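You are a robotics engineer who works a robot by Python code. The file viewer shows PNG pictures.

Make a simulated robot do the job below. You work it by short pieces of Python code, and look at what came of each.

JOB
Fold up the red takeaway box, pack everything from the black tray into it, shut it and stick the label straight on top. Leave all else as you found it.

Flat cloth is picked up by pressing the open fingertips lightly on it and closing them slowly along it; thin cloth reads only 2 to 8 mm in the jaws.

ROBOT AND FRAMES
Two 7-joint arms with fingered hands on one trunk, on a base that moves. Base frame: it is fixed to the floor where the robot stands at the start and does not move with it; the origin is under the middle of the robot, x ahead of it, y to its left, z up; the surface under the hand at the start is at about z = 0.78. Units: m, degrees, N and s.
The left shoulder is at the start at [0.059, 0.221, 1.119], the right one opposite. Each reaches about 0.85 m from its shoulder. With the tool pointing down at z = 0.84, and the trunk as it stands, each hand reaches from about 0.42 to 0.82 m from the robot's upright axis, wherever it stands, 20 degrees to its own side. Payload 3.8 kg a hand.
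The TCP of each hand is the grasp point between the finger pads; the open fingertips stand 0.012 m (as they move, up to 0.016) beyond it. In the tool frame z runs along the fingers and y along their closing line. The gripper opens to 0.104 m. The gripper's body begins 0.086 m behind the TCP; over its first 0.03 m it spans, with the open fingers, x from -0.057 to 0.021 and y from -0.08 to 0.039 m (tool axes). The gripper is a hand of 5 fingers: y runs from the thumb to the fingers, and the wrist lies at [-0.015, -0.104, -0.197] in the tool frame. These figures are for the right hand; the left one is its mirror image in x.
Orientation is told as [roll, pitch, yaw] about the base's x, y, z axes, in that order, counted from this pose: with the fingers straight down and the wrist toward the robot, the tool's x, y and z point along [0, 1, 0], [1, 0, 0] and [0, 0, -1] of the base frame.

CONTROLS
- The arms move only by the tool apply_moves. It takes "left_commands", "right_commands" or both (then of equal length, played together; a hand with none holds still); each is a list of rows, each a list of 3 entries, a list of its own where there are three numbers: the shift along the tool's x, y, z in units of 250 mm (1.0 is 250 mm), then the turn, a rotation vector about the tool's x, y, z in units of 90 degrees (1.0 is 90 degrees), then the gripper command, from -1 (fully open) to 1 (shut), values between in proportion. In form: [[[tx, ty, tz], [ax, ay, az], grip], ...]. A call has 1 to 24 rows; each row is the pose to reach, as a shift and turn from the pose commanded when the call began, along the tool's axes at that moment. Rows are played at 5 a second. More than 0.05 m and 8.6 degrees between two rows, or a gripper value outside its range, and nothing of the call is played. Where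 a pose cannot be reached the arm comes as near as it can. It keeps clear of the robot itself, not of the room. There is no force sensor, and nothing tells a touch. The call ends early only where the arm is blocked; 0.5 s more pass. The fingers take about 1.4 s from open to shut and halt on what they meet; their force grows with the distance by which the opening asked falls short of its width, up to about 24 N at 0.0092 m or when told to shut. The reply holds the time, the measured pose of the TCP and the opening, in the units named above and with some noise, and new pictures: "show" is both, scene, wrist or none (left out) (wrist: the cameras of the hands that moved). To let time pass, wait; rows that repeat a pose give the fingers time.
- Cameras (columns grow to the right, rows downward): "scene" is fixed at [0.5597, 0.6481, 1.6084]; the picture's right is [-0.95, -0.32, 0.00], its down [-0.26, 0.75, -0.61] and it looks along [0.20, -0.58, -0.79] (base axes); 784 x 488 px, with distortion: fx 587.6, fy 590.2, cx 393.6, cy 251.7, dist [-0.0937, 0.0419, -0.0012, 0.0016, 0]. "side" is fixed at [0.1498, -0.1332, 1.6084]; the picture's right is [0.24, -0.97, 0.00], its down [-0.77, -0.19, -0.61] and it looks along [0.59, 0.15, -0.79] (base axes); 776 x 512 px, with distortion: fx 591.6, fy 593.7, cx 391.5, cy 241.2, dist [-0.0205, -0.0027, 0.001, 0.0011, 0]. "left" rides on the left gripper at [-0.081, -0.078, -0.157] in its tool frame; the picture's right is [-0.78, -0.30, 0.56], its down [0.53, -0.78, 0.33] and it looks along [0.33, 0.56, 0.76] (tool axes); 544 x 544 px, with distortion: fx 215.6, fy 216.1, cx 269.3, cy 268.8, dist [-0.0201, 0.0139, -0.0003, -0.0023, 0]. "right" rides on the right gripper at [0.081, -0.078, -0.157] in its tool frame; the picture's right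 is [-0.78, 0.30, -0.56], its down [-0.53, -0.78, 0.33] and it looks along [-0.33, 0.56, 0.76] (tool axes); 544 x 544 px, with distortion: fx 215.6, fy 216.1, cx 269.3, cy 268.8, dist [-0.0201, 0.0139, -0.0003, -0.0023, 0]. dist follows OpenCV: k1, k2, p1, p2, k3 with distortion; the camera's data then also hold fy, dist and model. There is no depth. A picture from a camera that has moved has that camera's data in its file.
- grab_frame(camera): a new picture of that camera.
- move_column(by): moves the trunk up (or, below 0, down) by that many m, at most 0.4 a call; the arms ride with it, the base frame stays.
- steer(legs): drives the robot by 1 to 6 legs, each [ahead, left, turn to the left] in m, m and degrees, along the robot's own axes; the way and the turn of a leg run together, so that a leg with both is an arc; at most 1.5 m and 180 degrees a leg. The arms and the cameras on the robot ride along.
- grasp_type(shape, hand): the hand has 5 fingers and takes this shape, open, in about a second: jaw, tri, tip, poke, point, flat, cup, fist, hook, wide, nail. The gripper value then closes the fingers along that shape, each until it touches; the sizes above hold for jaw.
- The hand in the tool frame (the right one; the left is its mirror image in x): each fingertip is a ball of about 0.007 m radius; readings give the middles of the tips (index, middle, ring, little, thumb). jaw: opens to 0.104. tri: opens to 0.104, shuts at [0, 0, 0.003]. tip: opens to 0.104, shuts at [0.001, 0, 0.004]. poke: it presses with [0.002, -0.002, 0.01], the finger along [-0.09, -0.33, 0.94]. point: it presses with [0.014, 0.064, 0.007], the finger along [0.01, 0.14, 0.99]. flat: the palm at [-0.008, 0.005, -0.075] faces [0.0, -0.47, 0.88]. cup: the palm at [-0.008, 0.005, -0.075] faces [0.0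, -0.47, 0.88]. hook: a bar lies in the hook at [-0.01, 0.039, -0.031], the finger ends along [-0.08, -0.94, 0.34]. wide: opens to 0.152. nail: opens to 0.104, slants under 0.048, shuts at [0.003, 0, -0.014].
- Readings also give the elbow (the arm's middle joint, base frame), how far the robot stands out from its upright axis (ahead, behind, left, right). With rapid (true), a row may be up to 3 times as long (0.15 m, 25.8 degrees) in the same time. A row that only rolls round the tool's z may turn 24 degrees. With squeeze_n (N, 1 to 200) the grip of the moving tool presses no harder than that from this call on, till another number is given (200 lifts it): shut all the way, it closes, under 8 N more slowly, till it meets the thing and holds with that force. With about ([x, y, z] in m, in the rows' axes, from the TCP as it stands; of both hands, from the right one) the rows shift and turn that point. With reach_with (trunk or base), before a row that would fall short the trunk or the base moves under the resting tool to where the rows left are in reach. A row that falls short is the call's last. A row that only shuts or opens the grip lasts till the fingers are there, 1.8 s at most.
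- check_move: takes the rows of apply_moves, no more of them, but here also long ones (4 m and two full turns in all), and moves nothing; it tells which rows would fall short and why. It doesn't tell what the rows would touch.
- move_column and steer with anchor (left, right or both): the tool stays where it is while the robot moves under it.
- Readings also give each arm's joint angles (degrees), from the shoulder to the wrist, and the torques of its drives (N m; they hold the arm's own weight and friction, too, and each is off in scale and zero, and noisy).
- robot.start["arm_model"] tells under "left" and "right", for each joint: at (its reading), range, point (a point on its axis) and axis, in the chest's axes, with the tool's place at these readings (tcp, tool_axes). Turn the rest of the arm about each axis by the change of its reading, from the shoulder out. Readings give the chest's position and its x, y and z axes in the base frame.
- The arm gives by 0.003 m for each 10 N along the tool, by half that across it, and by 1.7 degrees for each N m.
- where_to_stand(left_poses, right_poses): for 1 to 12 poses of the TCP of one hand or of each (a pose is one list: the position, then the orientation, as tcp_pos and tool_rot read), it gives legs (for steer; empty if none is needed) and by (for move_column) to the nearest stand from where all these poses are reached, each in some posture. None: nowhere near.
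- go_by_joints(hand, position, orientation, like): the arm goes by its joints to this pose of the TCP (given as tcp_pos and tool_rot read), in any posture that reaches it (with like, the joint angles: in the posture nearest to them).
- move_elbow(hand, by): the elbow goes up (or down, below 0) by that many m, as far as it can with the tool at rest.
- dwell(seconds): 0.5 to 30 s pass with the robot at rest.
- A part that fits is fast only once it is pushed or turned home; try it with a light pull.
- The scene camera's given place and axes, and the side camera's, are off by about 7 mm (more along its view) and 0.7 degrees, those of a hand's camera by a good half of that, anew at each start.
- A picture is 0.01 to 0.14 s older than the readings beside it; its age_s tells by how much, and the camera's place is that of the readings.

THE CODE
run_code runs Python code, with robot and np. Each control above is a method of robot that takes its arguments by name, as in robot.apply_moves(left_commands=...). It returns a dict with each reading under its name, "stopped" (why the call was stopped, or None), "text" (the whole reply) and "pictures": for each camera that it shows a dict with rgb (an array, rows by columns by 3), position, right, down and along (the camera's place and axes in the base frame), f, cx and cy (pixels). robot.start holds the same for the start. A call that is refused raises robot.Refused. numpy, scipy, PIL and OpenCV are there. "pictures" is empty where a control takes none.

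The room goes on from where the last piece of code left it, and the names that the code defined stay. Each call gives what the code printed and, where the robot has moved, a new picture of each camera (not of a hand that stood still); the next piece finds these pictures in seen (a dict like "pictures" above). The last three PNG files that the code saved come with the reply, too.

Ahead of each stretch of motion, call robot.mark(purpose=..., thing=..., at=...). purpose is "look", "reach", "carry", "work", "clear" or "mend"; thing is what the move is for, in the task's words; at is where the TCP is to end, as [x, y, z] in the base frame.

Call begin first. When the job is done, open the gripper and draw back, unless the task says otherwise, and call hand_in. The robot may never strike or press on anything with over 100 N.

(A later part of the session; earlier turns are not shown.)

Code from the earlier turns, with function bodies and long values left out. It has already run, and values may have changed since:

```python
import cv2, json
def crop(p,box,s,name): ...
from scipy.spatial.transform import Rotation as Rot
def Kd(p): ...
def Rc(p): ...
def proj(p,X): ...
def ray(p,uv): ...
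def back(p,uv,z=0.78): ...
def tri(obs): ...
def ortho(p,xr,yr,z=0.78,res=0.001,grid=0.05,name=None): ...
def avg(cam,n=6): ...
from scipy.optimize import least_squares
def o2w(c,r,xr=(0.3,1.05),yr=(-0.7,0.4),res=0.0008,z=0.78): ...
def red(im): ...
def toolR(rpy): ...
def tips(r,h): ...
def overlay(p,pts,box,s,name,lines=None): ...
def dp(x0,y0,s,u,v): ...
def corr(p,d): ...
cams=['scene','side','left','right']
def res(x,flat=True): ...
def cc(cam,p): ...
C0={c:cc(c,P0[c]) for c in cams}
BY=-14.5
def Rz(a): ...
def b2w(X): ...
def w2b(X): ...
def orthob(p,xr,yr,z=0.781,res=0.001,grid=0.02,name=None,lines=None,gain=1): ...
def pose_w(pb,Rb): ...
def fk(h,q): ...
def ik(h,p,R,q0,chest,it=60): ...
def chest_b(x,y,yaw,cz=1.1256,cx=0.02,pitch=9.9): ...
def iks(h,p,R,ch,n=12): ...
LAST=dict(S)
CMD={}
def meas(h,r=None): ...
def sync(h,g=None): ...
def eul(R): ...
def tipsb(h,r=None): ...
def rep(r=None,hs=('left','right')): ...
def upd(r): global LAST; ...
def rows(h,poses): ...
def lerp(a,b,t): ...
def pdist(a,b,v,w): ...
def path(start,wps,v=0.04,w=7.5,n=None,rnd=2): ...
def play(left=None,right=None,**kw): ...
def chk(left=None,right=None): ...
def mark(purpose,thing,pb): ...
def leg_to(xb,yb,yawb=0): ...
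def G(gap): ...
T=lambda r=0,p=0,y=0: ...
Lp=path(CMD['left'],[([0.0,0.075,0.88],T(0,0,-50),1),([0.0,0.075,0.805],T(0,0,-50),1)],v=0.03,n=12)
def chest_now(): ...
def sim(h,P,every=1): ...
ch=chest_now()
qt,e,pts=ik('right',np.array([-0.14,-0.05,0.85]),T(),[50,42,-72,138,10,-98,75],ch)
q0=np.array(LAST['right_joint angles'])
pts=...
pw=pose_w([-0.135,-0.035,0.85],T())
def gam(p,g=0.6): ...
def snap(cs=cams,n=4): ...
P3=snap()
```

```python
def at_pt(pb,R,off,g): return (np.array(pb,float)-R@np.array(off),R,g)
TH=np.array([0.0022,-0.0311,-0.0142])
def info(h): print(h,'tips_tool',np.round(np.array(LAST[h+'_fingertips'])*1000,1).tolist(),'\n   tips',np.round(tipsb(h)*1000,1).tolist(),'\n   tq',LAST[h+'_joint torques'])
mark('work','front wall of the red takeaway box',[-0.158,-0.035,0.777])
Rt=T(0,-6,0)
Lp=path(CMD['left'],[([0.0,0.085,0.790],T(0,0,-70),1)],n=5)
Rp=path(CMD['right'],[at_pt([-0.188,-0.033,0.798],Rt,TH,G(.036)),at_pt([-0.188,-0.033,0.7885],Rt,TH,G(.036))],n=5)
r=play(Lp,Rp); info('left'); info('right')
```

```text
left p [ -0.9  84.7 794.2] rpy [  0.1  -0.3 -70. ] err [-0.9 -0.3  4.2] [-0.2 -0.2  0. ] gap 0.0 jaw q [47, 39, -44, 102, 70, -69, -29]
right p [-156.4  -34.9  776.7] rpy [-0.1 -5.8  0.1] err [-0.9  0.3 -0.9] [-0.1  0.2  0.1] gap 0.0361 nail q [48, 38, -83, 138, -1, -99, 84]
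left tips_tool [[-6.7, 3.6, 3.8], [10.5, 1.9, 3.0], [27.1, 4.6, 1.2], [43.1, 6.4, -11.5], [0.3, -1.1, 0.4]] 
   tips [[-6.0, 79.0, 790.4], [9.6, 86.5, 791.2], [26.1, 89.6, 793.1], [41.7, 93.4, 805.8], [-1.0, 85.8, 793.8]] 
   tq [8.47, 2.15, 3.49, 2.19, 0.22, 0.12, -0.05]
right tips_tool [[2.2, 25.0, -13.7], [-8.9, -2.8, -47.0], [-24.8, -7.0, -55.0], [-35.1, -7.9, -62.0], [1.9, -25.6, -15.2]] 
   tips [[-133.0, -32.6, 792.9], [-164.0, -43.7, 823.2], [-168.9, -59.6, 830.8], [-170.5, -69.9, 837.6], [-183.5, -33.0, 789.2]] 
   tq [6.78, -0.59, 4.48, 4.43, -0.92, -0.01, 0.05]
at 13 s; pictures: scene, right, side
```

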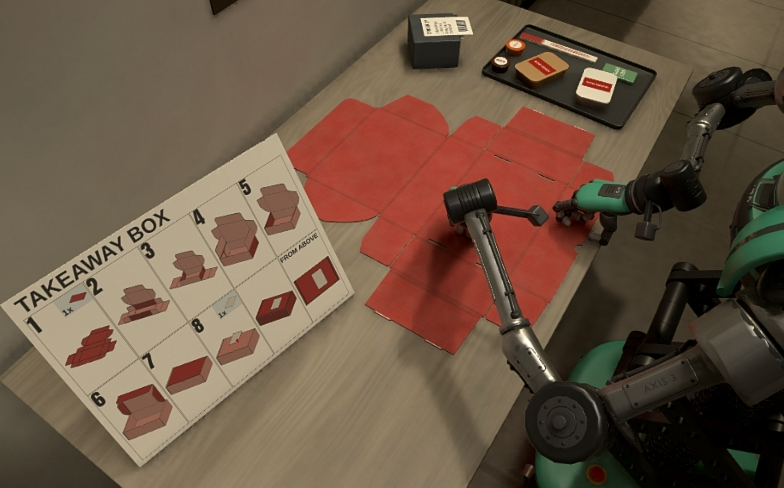

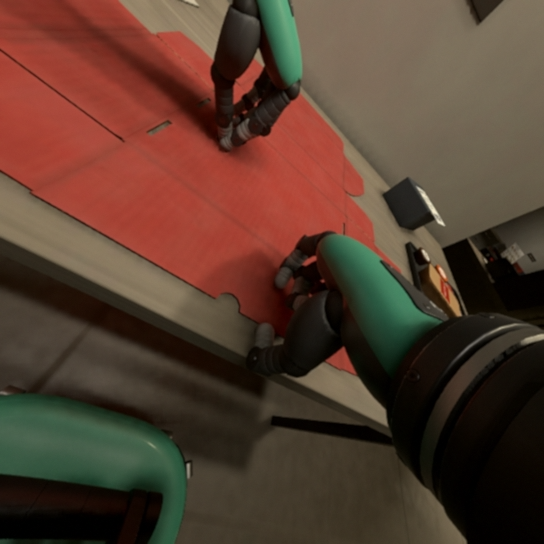

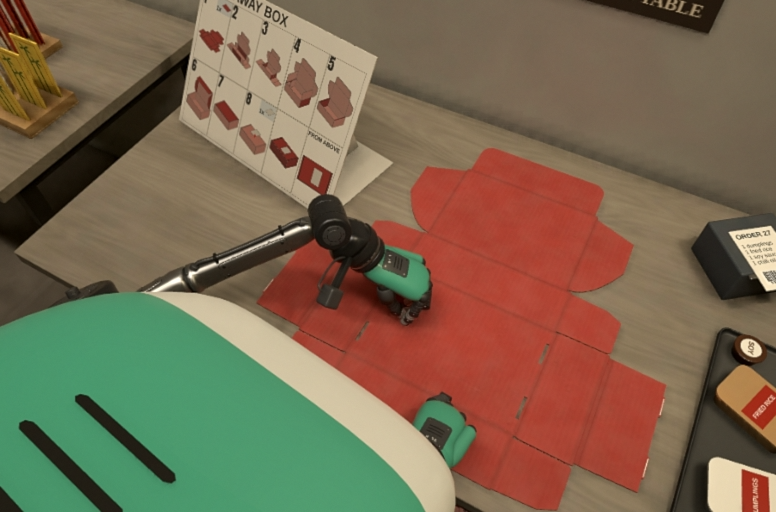

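```python
TH=np.array([0.002,-0.0255,-0.0142])
Rp=path(CMD['right'],[at_pt([-0.182,-0.033,0.7872],Rt,TH,G(.036))],n=1)
Rp+=path(Rp[-1],[at_pt([-0.173,-0.033,0.7872],Rt,TH,G(.036))],n=4)
r=play(right=Rp); info('right')
P3=snap(['left','right'],3)
overlay(gam(P3['left']),[],(320,0,544,200),5,'a.png')
overlay(gam(P3['right']),[],(200,240,340,400),6,'b.png')
```

```text
left p [ -1.   84.4 794.2] rpy [  0.2  -0.3 -70. ] err [-1.  -0.6  4.2] [-0.2 -0.3  0. ] gap 0.0 jaw q [47, 39, -44, 102, 70, -69, -29]
right p [-148.4  -34.1  775.8] rpy [ 0.  -5.6  0.2] err [-2.2  0.9  0.1] [-0.   0.4  0.2] gap 0.0366 nail q [49, 38, -83, 136, 1, -98, 84]
right tips_tool [[2.2, 25.0, -13.7], [-8.9, -2.8, -47.0], [-24.9, -7.3, -56.1], [-35.1, -7.9, -62.0], [0.6, -27.4, -14.7]] 
   tips [[-124.8, -31.9, 791.9], [-155.7, -43.1, 822.3], [-161.0, -59.1, 830.9], [-162.2, -69.3, 836.7], [-177.1, -33.6, 787.8]] 
   tq [8.79, 0.56, 5.92, 2.77, -1.48, 0.29, 0.06]
at 15 s; pictures: scene, right, side, a.png, b.png
```

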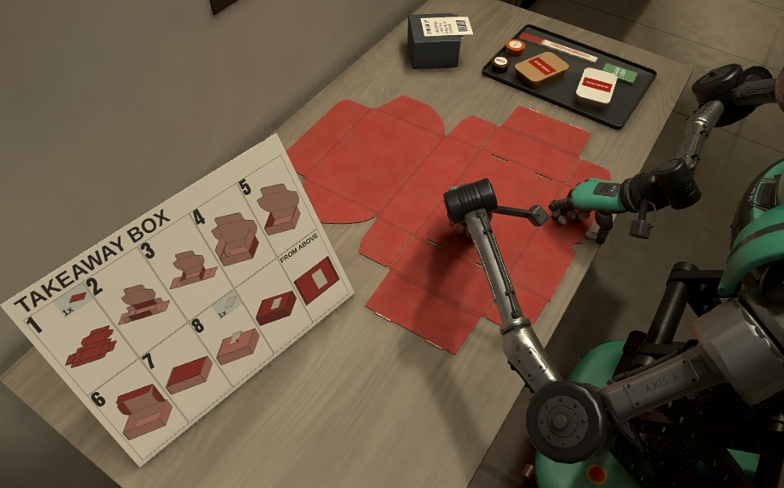

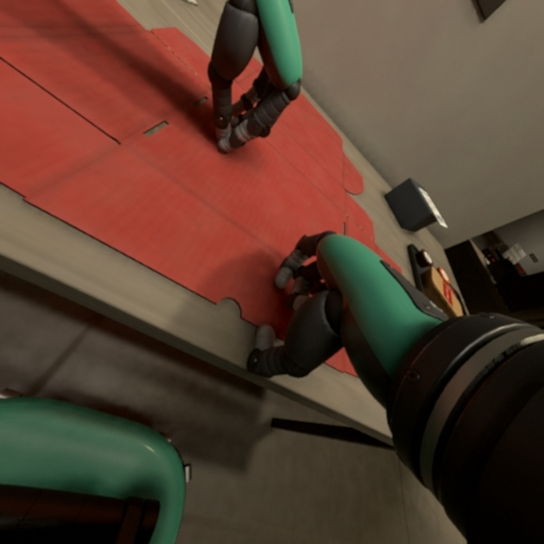

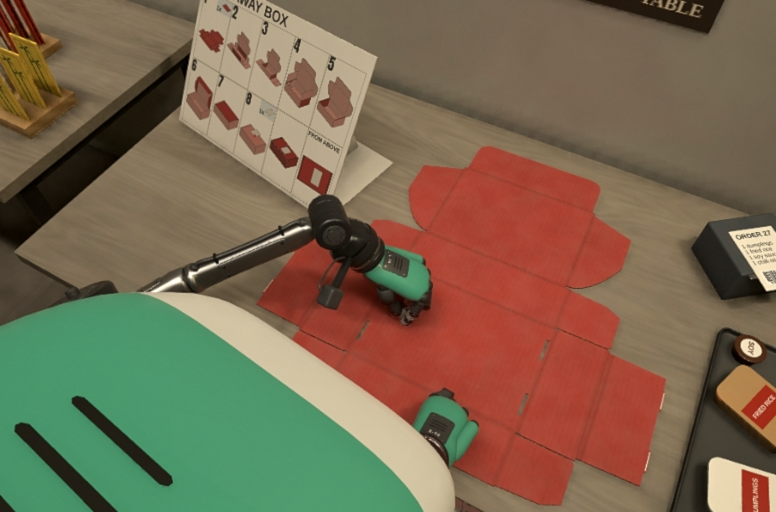

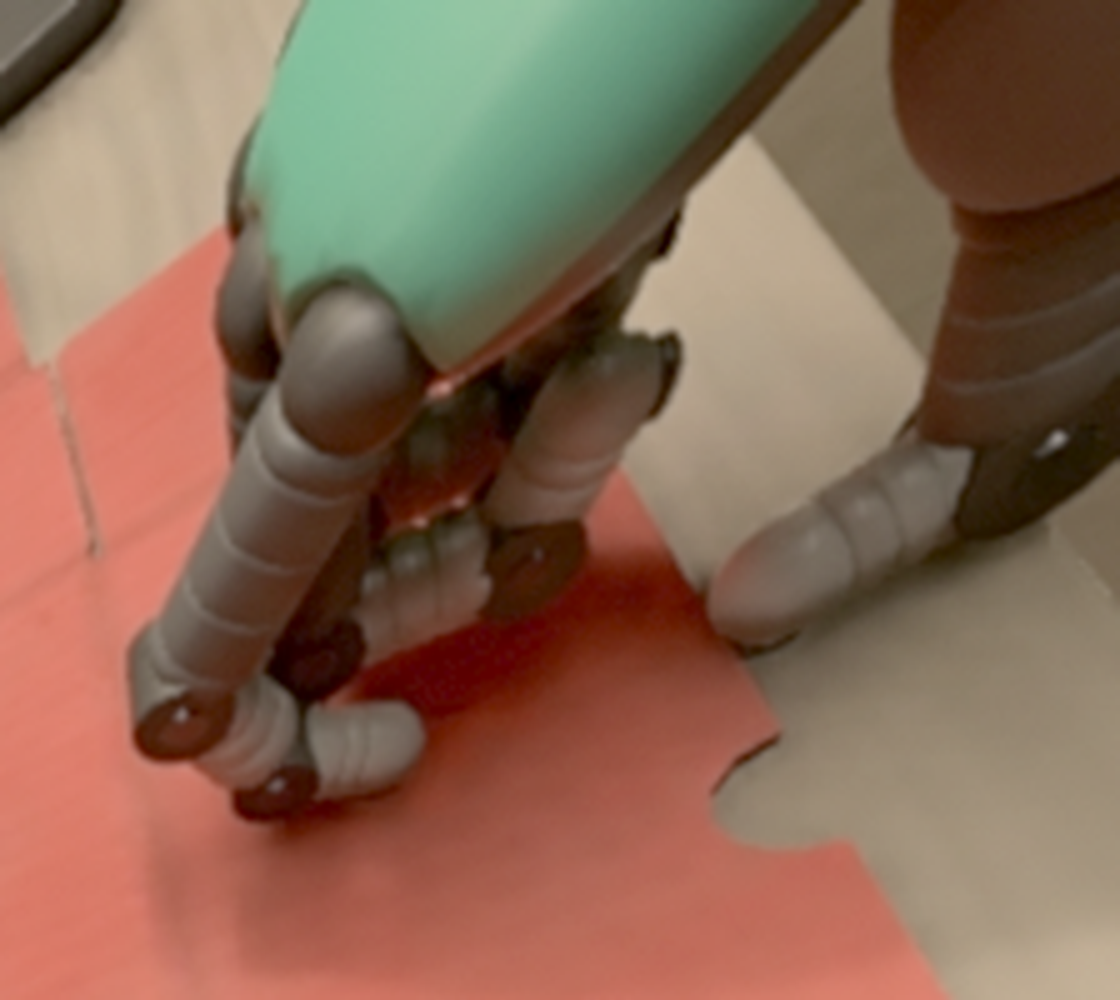

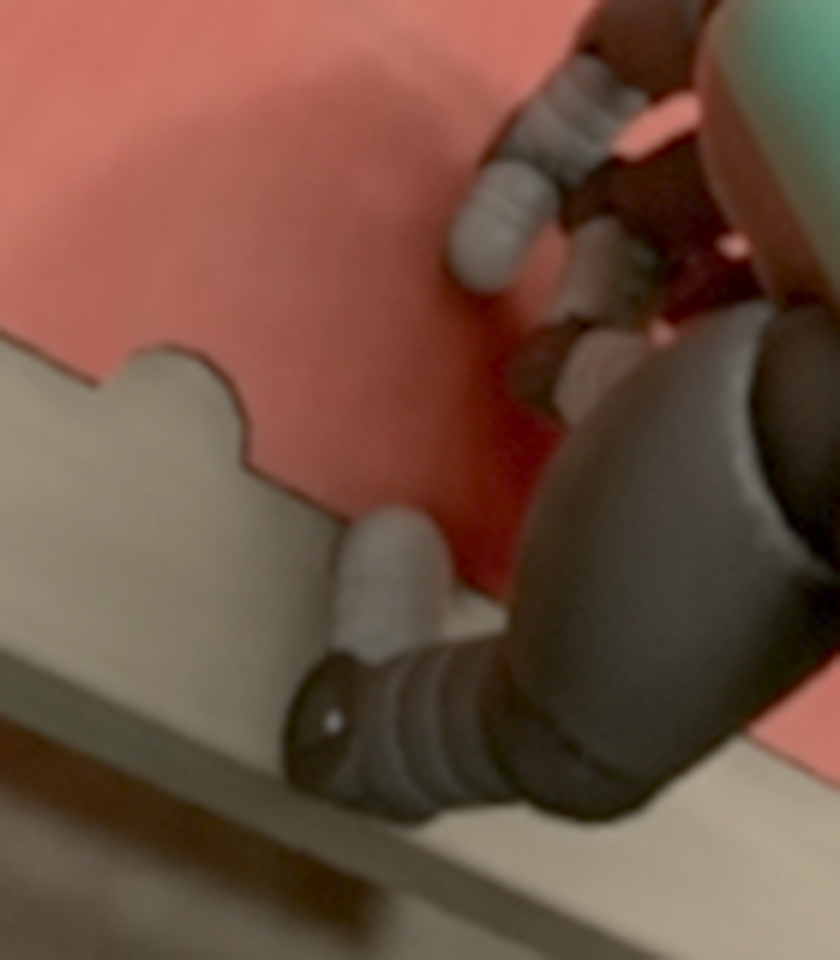

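```python
def arcpt(a,r=0.083,hx=-0.0883): 
    a=np.radians(a); return np.array([hx-r*np.cos(a)-0.0017,-0.033,0.7872+r*np.sin(a)])
Rp=[at_pt(arcpt(a),Rt,TH,G(.036)) for a in (1.5,3,6,9,13,17)]
r=play(right=Rp); info('right')
P3=snap(['left','right'],3)
overlay(gam(P3['left']),[],(320,0,544,200),5,'a.png')
```

```text
left p [ -0.7  84.2 794.2] rpy [  0.1  -0.3 -70. ] err [-0.7 -0.8  4.2] [-0.2 -0.2  0. ] gap 0.0 jaw q [47, 39, -44, 102, 70, -69, -29]
right p [-145.1  -34.1  799.8] rpy [ 0.  -5.9  0.1] err [-2.6  0.9 -0.2] [-0.   0.1  0.1] gap 0.0358 nail q [50, 38, -80, 138, 3, -101, 82]
right tips_tool [[2.2, 25.0, -13.7], [-8.9, -2.8, -47.0], [-24.9, -7.3, -56.1], [-35.1, -7.9, -62.0], [2.5, -26.0, -14.7]] 
   tips [[-121.6, -31.9, 816.0], [-152.7, -43.0, 846.3], [-158.1, -59.0, 854.9], [-159.3, -69.2, 860.7], [-172.5, -31.7, 811.7]] 
   tq [8.1, -0.01, 5.11, 4.07, -0.74, 0.19, -0.03]
at 16 s; pictures: scene, right, side, a.png
```

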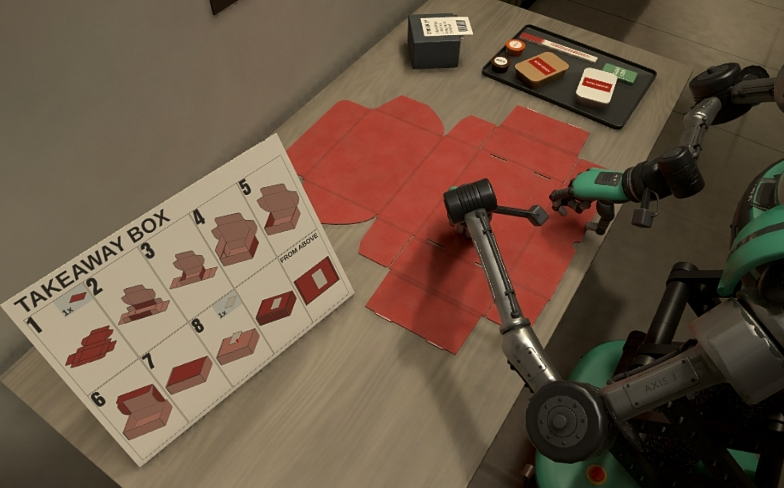

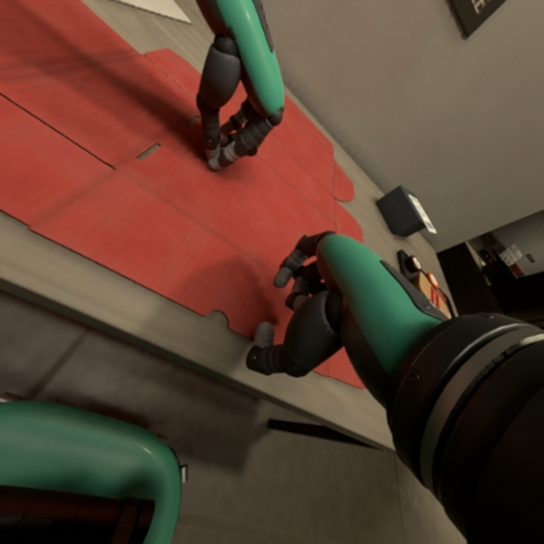

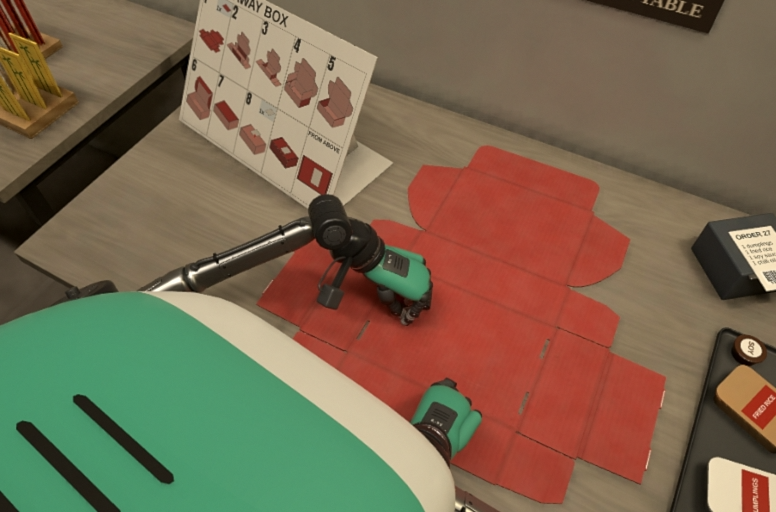

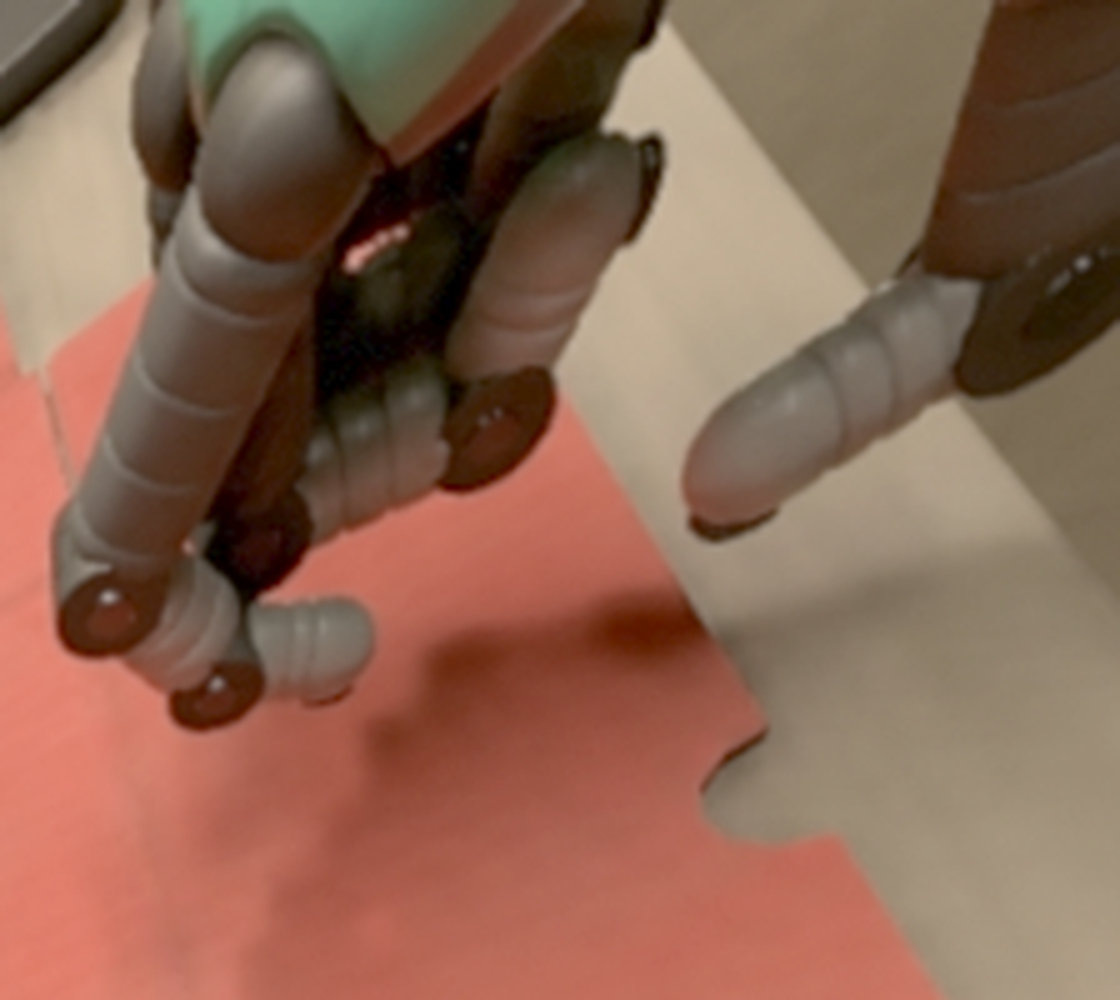

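```python
P3=snap(cams,8)
def backb(p,uv,axis,val):
    d=ray(p,uv)@Rz(BY); o=w2b(p['position']); t=(val-o[axis])/d[:,axis]; return (o+d*t[:,None]).squeeze()
c=tipsb('right')[4]
for hw in (0.003,0.004,0.005,0.006):
    a=backb(P3['left'],dp(320,0,5,712,540),1,c[1]+hw); b=backb(P3['left'],dp(320,0,5,690,520),1,c[1]-hw); e=backb(P3['left'],dp(320,0,5,775,513),1,c[1]+hw)
    print(hw,np.round((a-c)*1000,1),np.round((b-c)*1000,1),np.round((e-c)*1000,1))
overlay(gam(P3['left']),tips(LAST,'right')[[0,4]],(440,60,520,125),14,'a.png')
# ---- model of the blank (fold angles in degrees) for overlays and fitting
def Hm(axis,pt,ang):
    M=np.eye(4); R=Rot.from_rotvec(np.array(axis,float)*np.radians(ang)).as_matrix(); M[:3,:3]=R; M[:3,3]=np.array(pt)-R@np.array(pt); return M
ZT=0.7815
def panels(st):
    g=lambda k: st.get(k,0.)
    B=np.eye(4); B[:3,:3]=Rz(g('yaw')); B[:3,3]=[g('x'),g('y'),ZT*1000]
    out={}
    def add(n,M,pts): p=np.array([[a,b,0,1] for a,b in pts],float); out[n]=(p@M.T)[:,:3]/1000; out['M'+n]=M
    add('base',B,[(-91,-138),(91,-138),(91,138),(-91,138)])
    Fm=B@Hm([0,1,0],[-91,0,0],g('front')); Bm=B@Hm([0,-1,0],[91,0,0],g('back'))
    add('front',Fm,[(-91,-134.5),(-174,-134.5),(-174,134.5),(-91,134.5)]); add('back',Bm,[(91,-134.5),(174,-134.5),(174,134.5),(91,134.5)])
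    Lm=Bm@Hm([0,-1,0],[174,0,0],g('lid')); add('lid',Lm,[(174,-127),(353,-127),(353,127),(174,127)])
    add('tuck',Lm@Hm([0,-1,0],[353,0,0],g('tuck')),[(353,-122),(412,-122),(425,-117),(430,-105),(430,105),(425,117),(412,122),(353,122)])
    for s,n in ((1,'L'),(-1,'R')):
        add('eF'+n,Fm@Hm([s,0,0],[0,s*134.5,0],g('eF'+n)),[(-93.5,s*134.5),(-94,s*221.5),(-156,s*221.5),(-167,s*197),(-171.5,s*134.5)])
        add('eB'+n,Bm@Hm([s,0,0],[0,s*134.5,0],g('eB'+n)),[(93.5,s*134.5),(94,s*221.5),(156,s*221.5),(167,s*197),(171.5,s*134.5)])
        add('d'+n,Lm@Hm([s,0,0],[0,s*127,0],g('d'+n)),[(176,s*127),(181,s*146),(194,s*163),(220,s*183),(252,s*200.5),(320,s*200.5),(346,s*127)])
        Om=B@Hm([s,0,0],[0,s*138,0],g('o'+n)); add('o'+n,Om,[(-91.5,s*138),(-91.5,s*221.5),(91.5,s*221.5),(91.5,s*138)])
        Im=Om@Hm([s,0,0],[0,s*221.5,0],g('i'+n)/2)@Hm([s,0,0],[0,s*227.5,0],g('i'+n)/2); add('i'+n,Im,[(-88,s*227.5),(-86,s*308),(86,s*308),(88,s*227.5)])
        for k in (1,-1): add('slot%s%d'%(n,k),B,[(k*30,s*129.5),(k*66,s*129.5),(k*66,s*134),(k*30,s*134)])
    return out
def wire(st,only=None): return [np.r_[v,v[:1]] for k,v in panels(st).items() if k[0]!='M' and (only is None or k in only)]
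def show(p,st,box,s,name,only=None,pts=[],g=0.8):
    return overlay(gam(p,g),[b2w(a) for a in pts],box,s,name,lines=[b2w(l) for l in wire(st,only)])
def redness(p):
    im=p['rgb'].astype(np.float32); return cv2.GaussianBlur((im[...,0]-im[...,1])/(im[...,0]+im[...,1]+1),(0,0),0.7)
def fit_flat(Ps,st,keys,edges):
    # edges: list of (panel,i0,i1); slides the model's outline onto the red/table border
    from scipy.ndimage import map_coordinates as mc
    st=dict(st); RDs={c:redness(p) for c,p in Ps.items()}
    for it in range(3):
        obs=[]; pn=panels(st)
        for n,i0,i1 in edges:
            for t in np.linspace(.12,.88,7):
                for c,p in Ps.items():
                    X=pn[n][i0]*(1-t)+pn[n][i1]*t; u=proj(p,b2w(X)); tg=proj(p,b2w(X+(pn[n][i1]-pn[n][i0])*.01))-u
                    if u.min()<8 or u[0]>p['rgb'].shape[1]-8 or u[1]>p['rgb'].shape[0]-8: continue
                    nr=np.array([tg[1],-tg[0]])/np.linalg.norm(tg)
                    if nr@(proj(p,b2w(X+(pn[n].mean(0)-X)*.05))-u)>0: nr=-nr
                    ss=np.arange(-7,7.1,.25); q=u+ss[:,None]*nr; v=mc(RDs[c],[q[:,1],q[:,0]],order=1); b=mc(p['rgb'][...,1].astype(float),[q[:,1],q[:,0]],order=1)
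                    if v[:6].mean()<0.33 or not(0.02<v[-6:].mean()<0.16) or b[-6:].mean()<70: continue
                    k=np.argmax(v<(v[:6].mean()+v[-6:].mean())/2); obs.append((c,n,i0,i1,t,q[k],nr))
        def f(x):
            s2=dict(st); s2.update(zip(keys,x)); pn=panels(s2)
            return [(proj(Ps[c],b2w(pn[n][i0]*(1-t)+pn[n][i1]*t))-q)@nr for c,n,i0,i1,t,q,nr in obs]
        so=least_squares(f,[st.get(k,0.) for k in keys],loss='soft_l1',f_scale=.5,diff_step=None,x_scale=1.0); st.update(zip(keys,[float(a) for a in so.x]))
    print(len(obs),'rms',np.round(np.std(so.fun),2),{k:round(st[k],2) for k in keys}); return st
EF=[('iL',0,1),('iL',1,2),('iL',2,3),('iR',0,1),('iR',1,2),('iR',2,3),('tuck',3,4),('dR',4,5),('dR',5,6),('dL',4,5),('eBR',1,2),('eBL',1,2),('eFR',1,2),('eFL',1,2)]
_=fit_flat({c:C0[c] for c in ['scene','side']},{},['x','y','yaw'],EF)
ST=fit_flat({c:P3[c] for c in ['scene','side']},{'yaw':1.4,'x':2},['x','y','yaw'],EF)
show(P3['right'],ST,(0,0,400,420),3,'b.png')
```

```text
0.003 [ 7.9  3.  -6.7] [ 8.5 -3.  -7.3] [ 1.5  3.  -7.4]
0.004 [ 8.3  4.  -5.8] [ 8.1 -4.  -8.2] [ 2.   4.  -6.4]
0.005 [ 8.7  5.  -4.9] [ 7.8 -5.  -9.1] [ 2.4  5.  -5.5]
0.006 [ 9.   6.  -3.9] [  7.4  -6.  -10. ] [ 2.8  6.  -4.6]
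156 rms 0.46 {'x': -0.53, 'y': 1.18, 'yaw': -0.21}
161 rms 0.54 {'x': 4.69, 'y': 1.45, 'yaw': 1.23}
at 16 s; pictures: a.png, b.png
```

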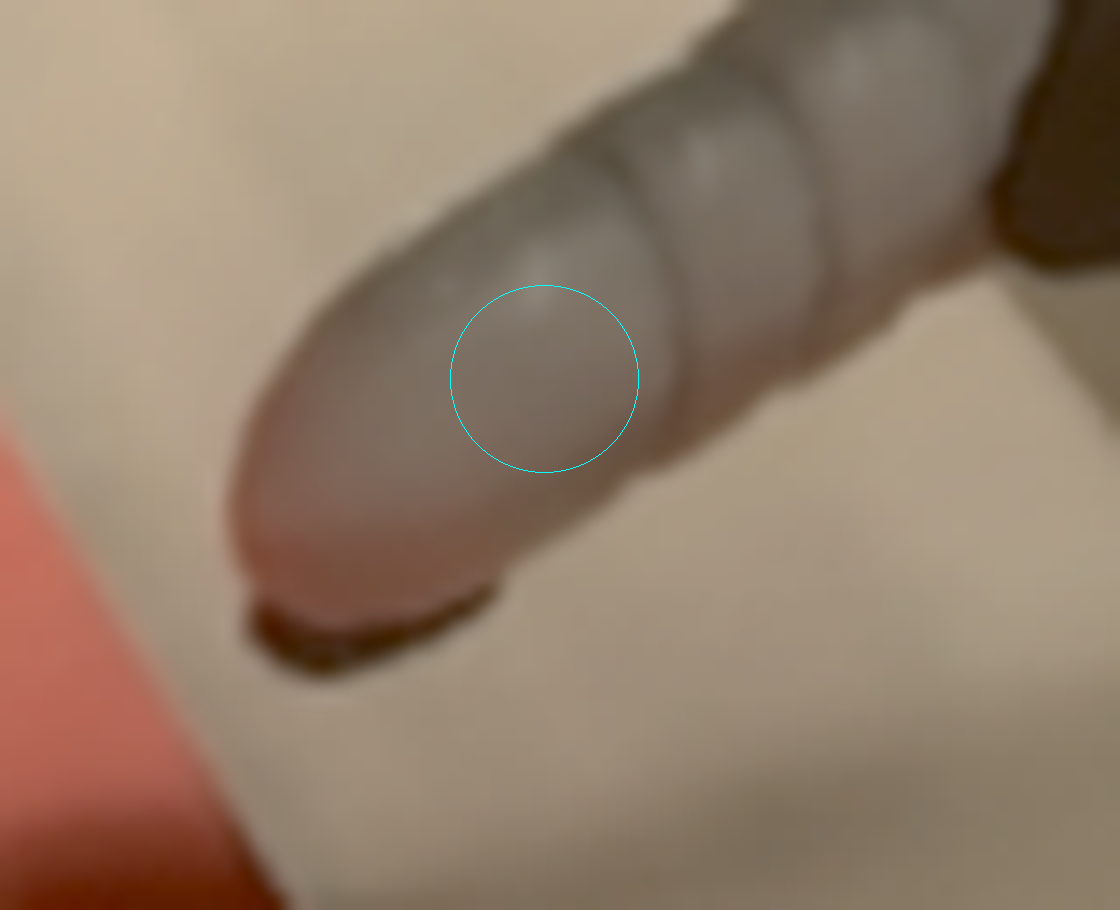

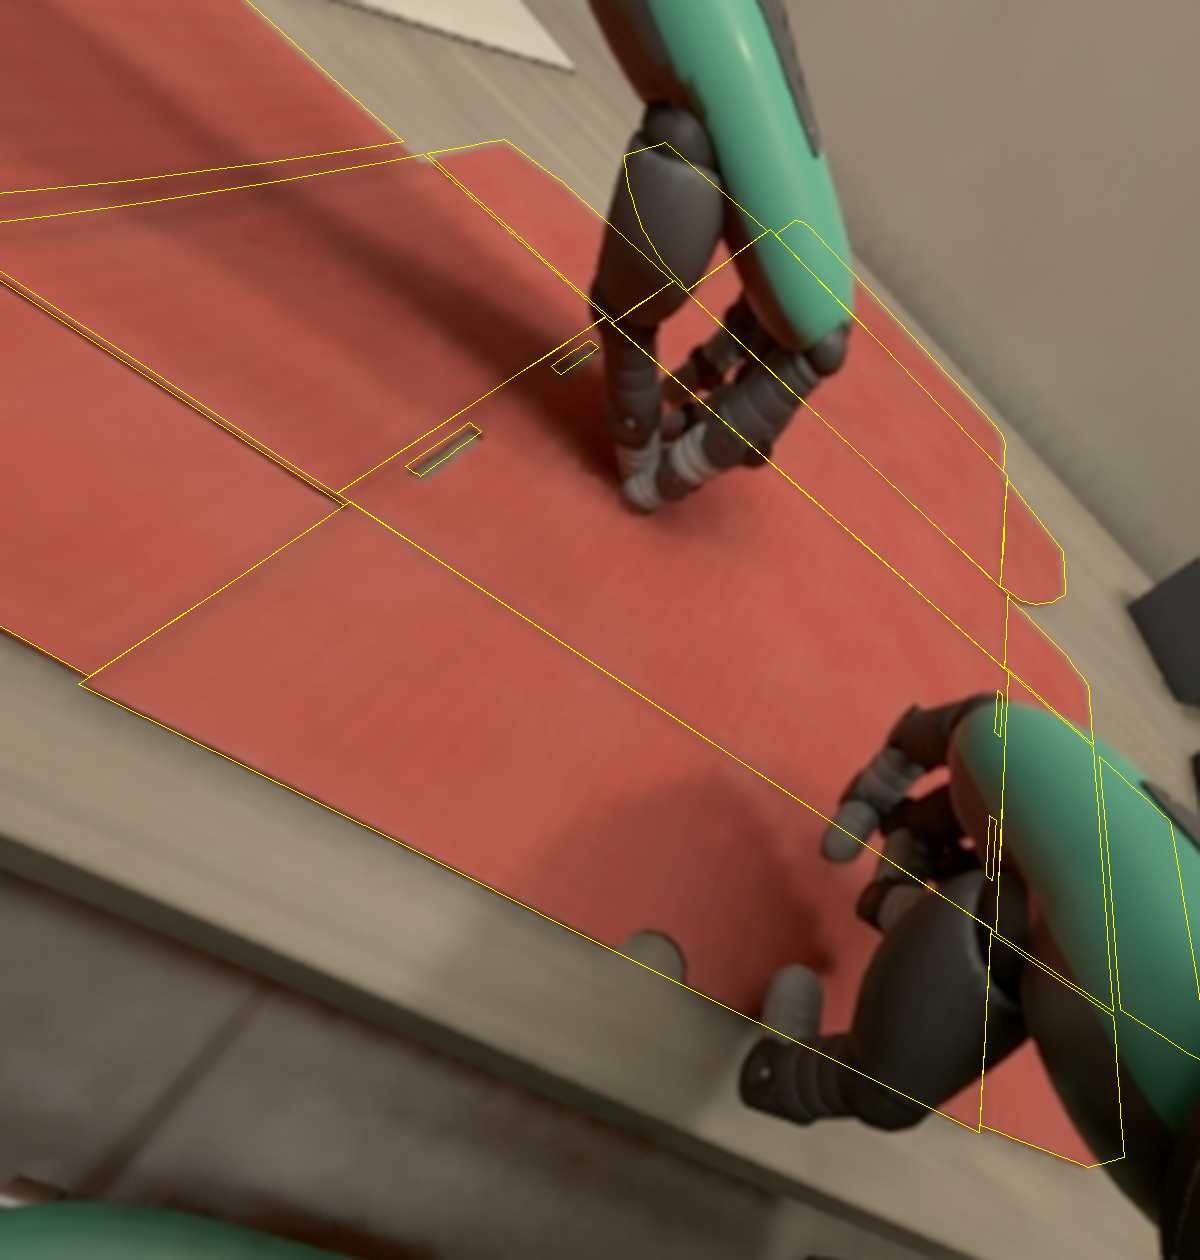

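```python
mark('mend','front wall of the red takeaway box',[-0.143,-0.035,0.774])
Rt=T(0,-5,0)
Rp=path(CMD['right'],[at_pt([-0.185,-0.033,0.800],Rt,TH,G(.036)),at_pt([-0.185,-0.033,0.785],Rt,TH,G(.036))],n=5)
Lp=path(CMD['left'],[([0.0,0.085,0.788],T(0,0,-70),1)],n=5)
r=play(Lp,Rp); info('right'); info('left')
```

```text
left p [ -0.6  84.9 793.9] rpy [  0.1  -0.4 -70. ] err [-0.6 -0.1  5.9] [-0.3 -0.2  0. ] gap 0.0 jaw q [47, 39, -44, 102, 70, -69, -29]
right p [-159.3  -34.8  775.2] rpy [ 0.2 -5.3  0.1] err [-0.9  0.2  2.1] [ 0.2 -0.3  0.1] gap 0.0368 nail q [47, 38, -83, 137, -1, -99, 84]
right tips_tool [[1.5, 26.1, -12.4], [-8.9, -2.8, -47.0], [-24.9, -7.3, -56.1], [-35.1, -7.9, -62.0], [2.1, -26.2, -15.7]] 
   tips [[-134.4, -33.3, 790.0], [-166.4, -43.9, 821.7], [-171.7, -59.9, 830.3], [-172.8, -70.1, 836.1], [-186.8, -32.8, 788.4]] 
   tq [5.46, 0.59, 3.57, 3.48, -0.16, 0.08, -0.01]
left tips_tool [[-6.7, 3.6, 3.8], [10.5, 1.9, 3.0], [27.1, 4.6, 1.2], [43.1, 6.4, -11.5], [1.2, -1.2, 0.6]] 
   tips [[-5.6, 79.2, 790.1], [10.0, 86.6, 790.9], [26.5, 89.8, 792.8], [42.1, 93.7, 805.5], [0.2, 86.4, 793.3]] 
   tq [6.34, 2.54, 1.97, 0.44, -0.38, -0.31, -0.16]
at 18 s; pictures: scene, right, side
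```

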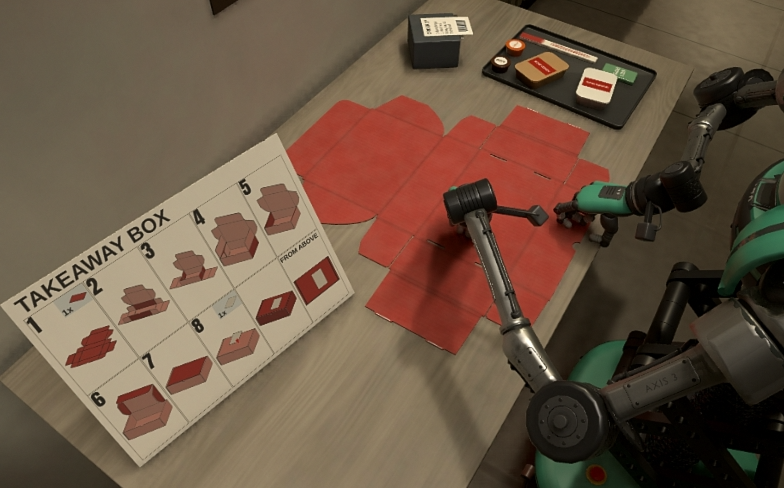

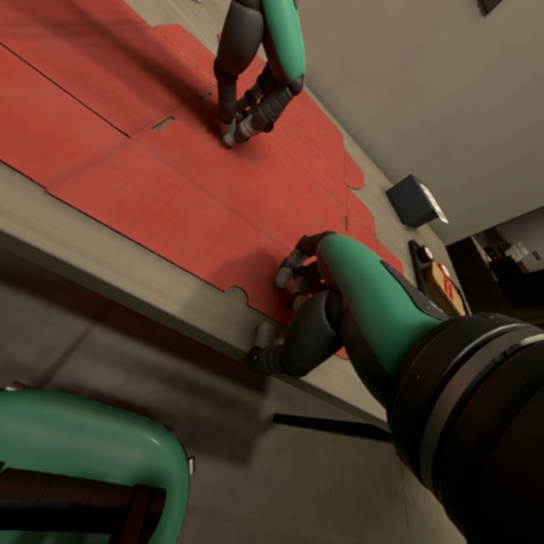

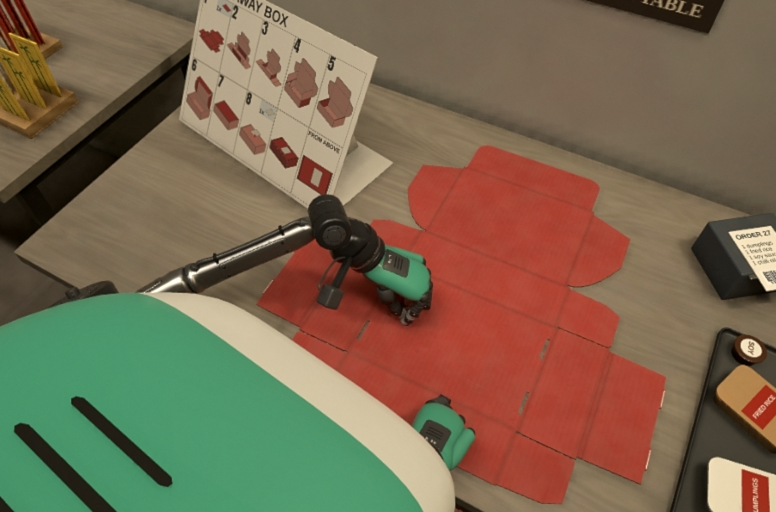

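```python
Rt=T(0,-9,0)
Rp=[at_pt([-0.181,-0.033,0.785],Rt,TH,G(.036)),at_pt([-0.167,-0.033,0.785],Rt,TH,G(.036))]
r=play(right=Rp); info('right')
P3=snap(cams,3)
ST=fit_flat({c:P3[c] for c in ['scene','side']},ST,['x','y','yaw'],EF)
overlay(gam(P3['left']),[],(400,60,544,190),8,'a.png')
```

```text
left p [ -0.3  84.9 793.9] rpy [  0.2  -0.5 -69.8] err [-0.3 -0.1  5.9] [-0.4 -0.4  0.2] gap 0.0 jaw q [47, 39, -44, 102, 70, -69, -29]
right p [-145.2  -33.8  778.2] rpy [ 0.2 -8.5  0.1] err [-5.6  1.2  3.2] [0.2 0.5 0.1] gap 0.0371 nail q [49, 38, -84, 136, -3, -97, 85]
right tips_tool [[2.3, 25.0, -13.9], [-8.9, -2.8, -47.0], [-24.9, -7.3, -56.1], [-35.1, -7.9, -62.0], [1.1, -28.1, -13.4]] 
   tips [[-122.5, -31.5, 795.7], [-154.9, -42.9, 824.2], [-160.6, -58.9, 832.5], [-162.1, -69.2, 838.2], [-174.9, -32.8, 787.3]] 
   tq [7.99, 1.51, 5.22, 0.92, -1.15, 0.25, 0.01]
165 rms 0.43 {'x': 5.77, 'y': 1.83, 'yaw': 1.55}
at 18 s; pictures: scene, right, side, a.png
```

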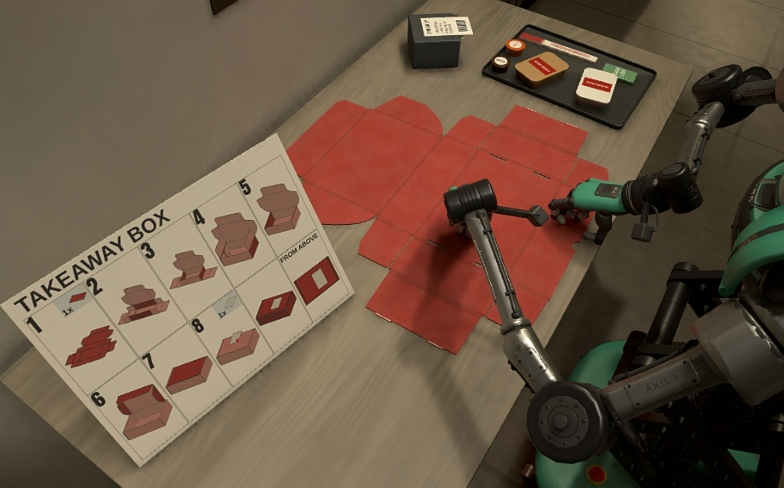

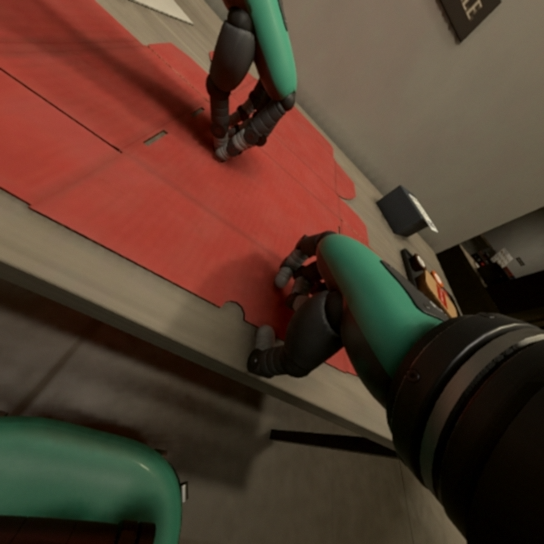

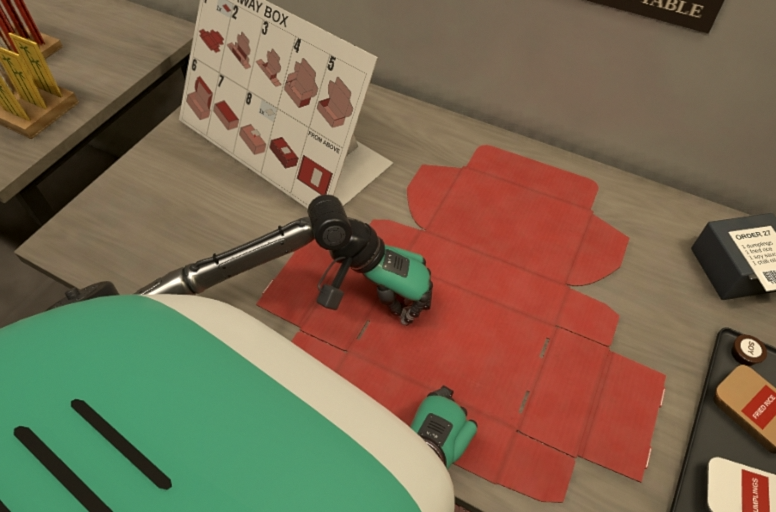

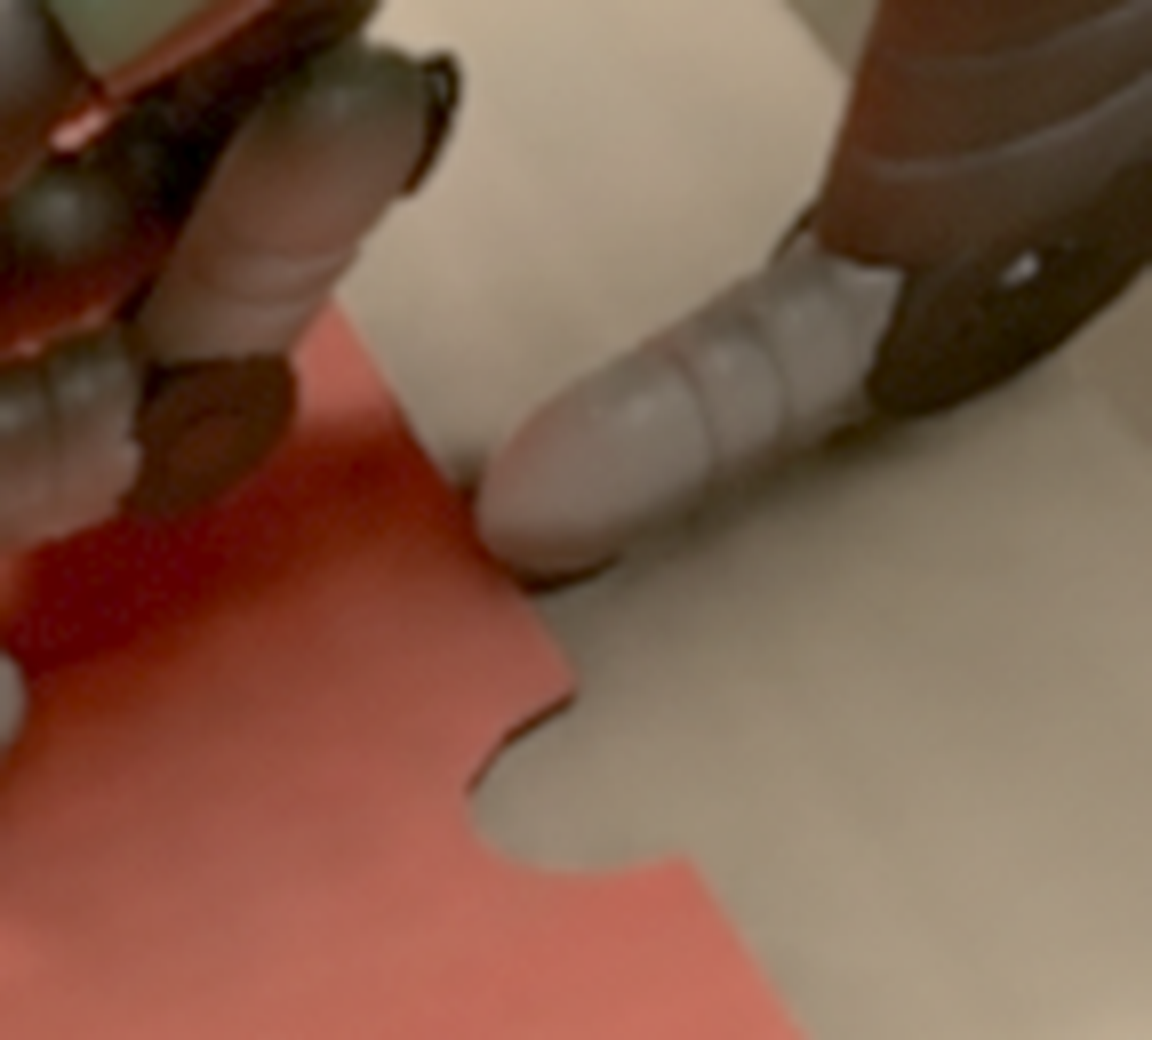

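```python
Rp=[at_pt([-0.1675+dx,-0.033,z],Rt,TH,G(.036)) for dx,z in ((0,.7875),(0,.790),(0.0002,.793),(0.0005,.796),(0.001,.799))]
r=play(right=Rp); info('right')
P3=snap(cams,3)
ST=fit_flat({c:P3[c] for c in ['scene','side']},ST,['x','y','yaw'],EF)
overlay(gam(P3['left']),[],(400,60,544,190),8,'a.png')
```

```text
left p [ -0.   84.4 794.4] rpy [  0.1  -0.5 -70. ] err [-0.  -0.6  6.4] [-0.4 -0.3  0. ] gap 0.0 jaw q [47, 39, -44, 102, 70, -69, -29]
right p [-140.3  -35.4  789.9] rpy [ 0.3 -8.8  0.1] err [-1.2 -0.4  0.9] [0.3 0.2 0.1] gap 0.0361 nail q [49, 38, -83, 138, -2, -98, 84]
right tips_tool [[2.3, 25.0, -13.9], [-8.9, -2.8, -47.0], [-24.9, -7.3, -56.1], [-35.1, -7.9, -62.0], [2.0, -22.0, -16.0]] 
   tips [[-117.7, -33.1, 807.5], [-150.3, -44.5, 835.9], [-156.0, -60.6, 844.1], [-157.5, -70.8, 849.8], [-164.5, -33.5, 802.4]] 
   tq [7.96, -0.83, 5.01, 4.59, -0.79, 0.0, -0.01]
162 rms 0.46 {'x': 7.5, 'y': 1.75, 'yaw': 2.08}
at 20 s; pictures: scene, right, side, a.png
```

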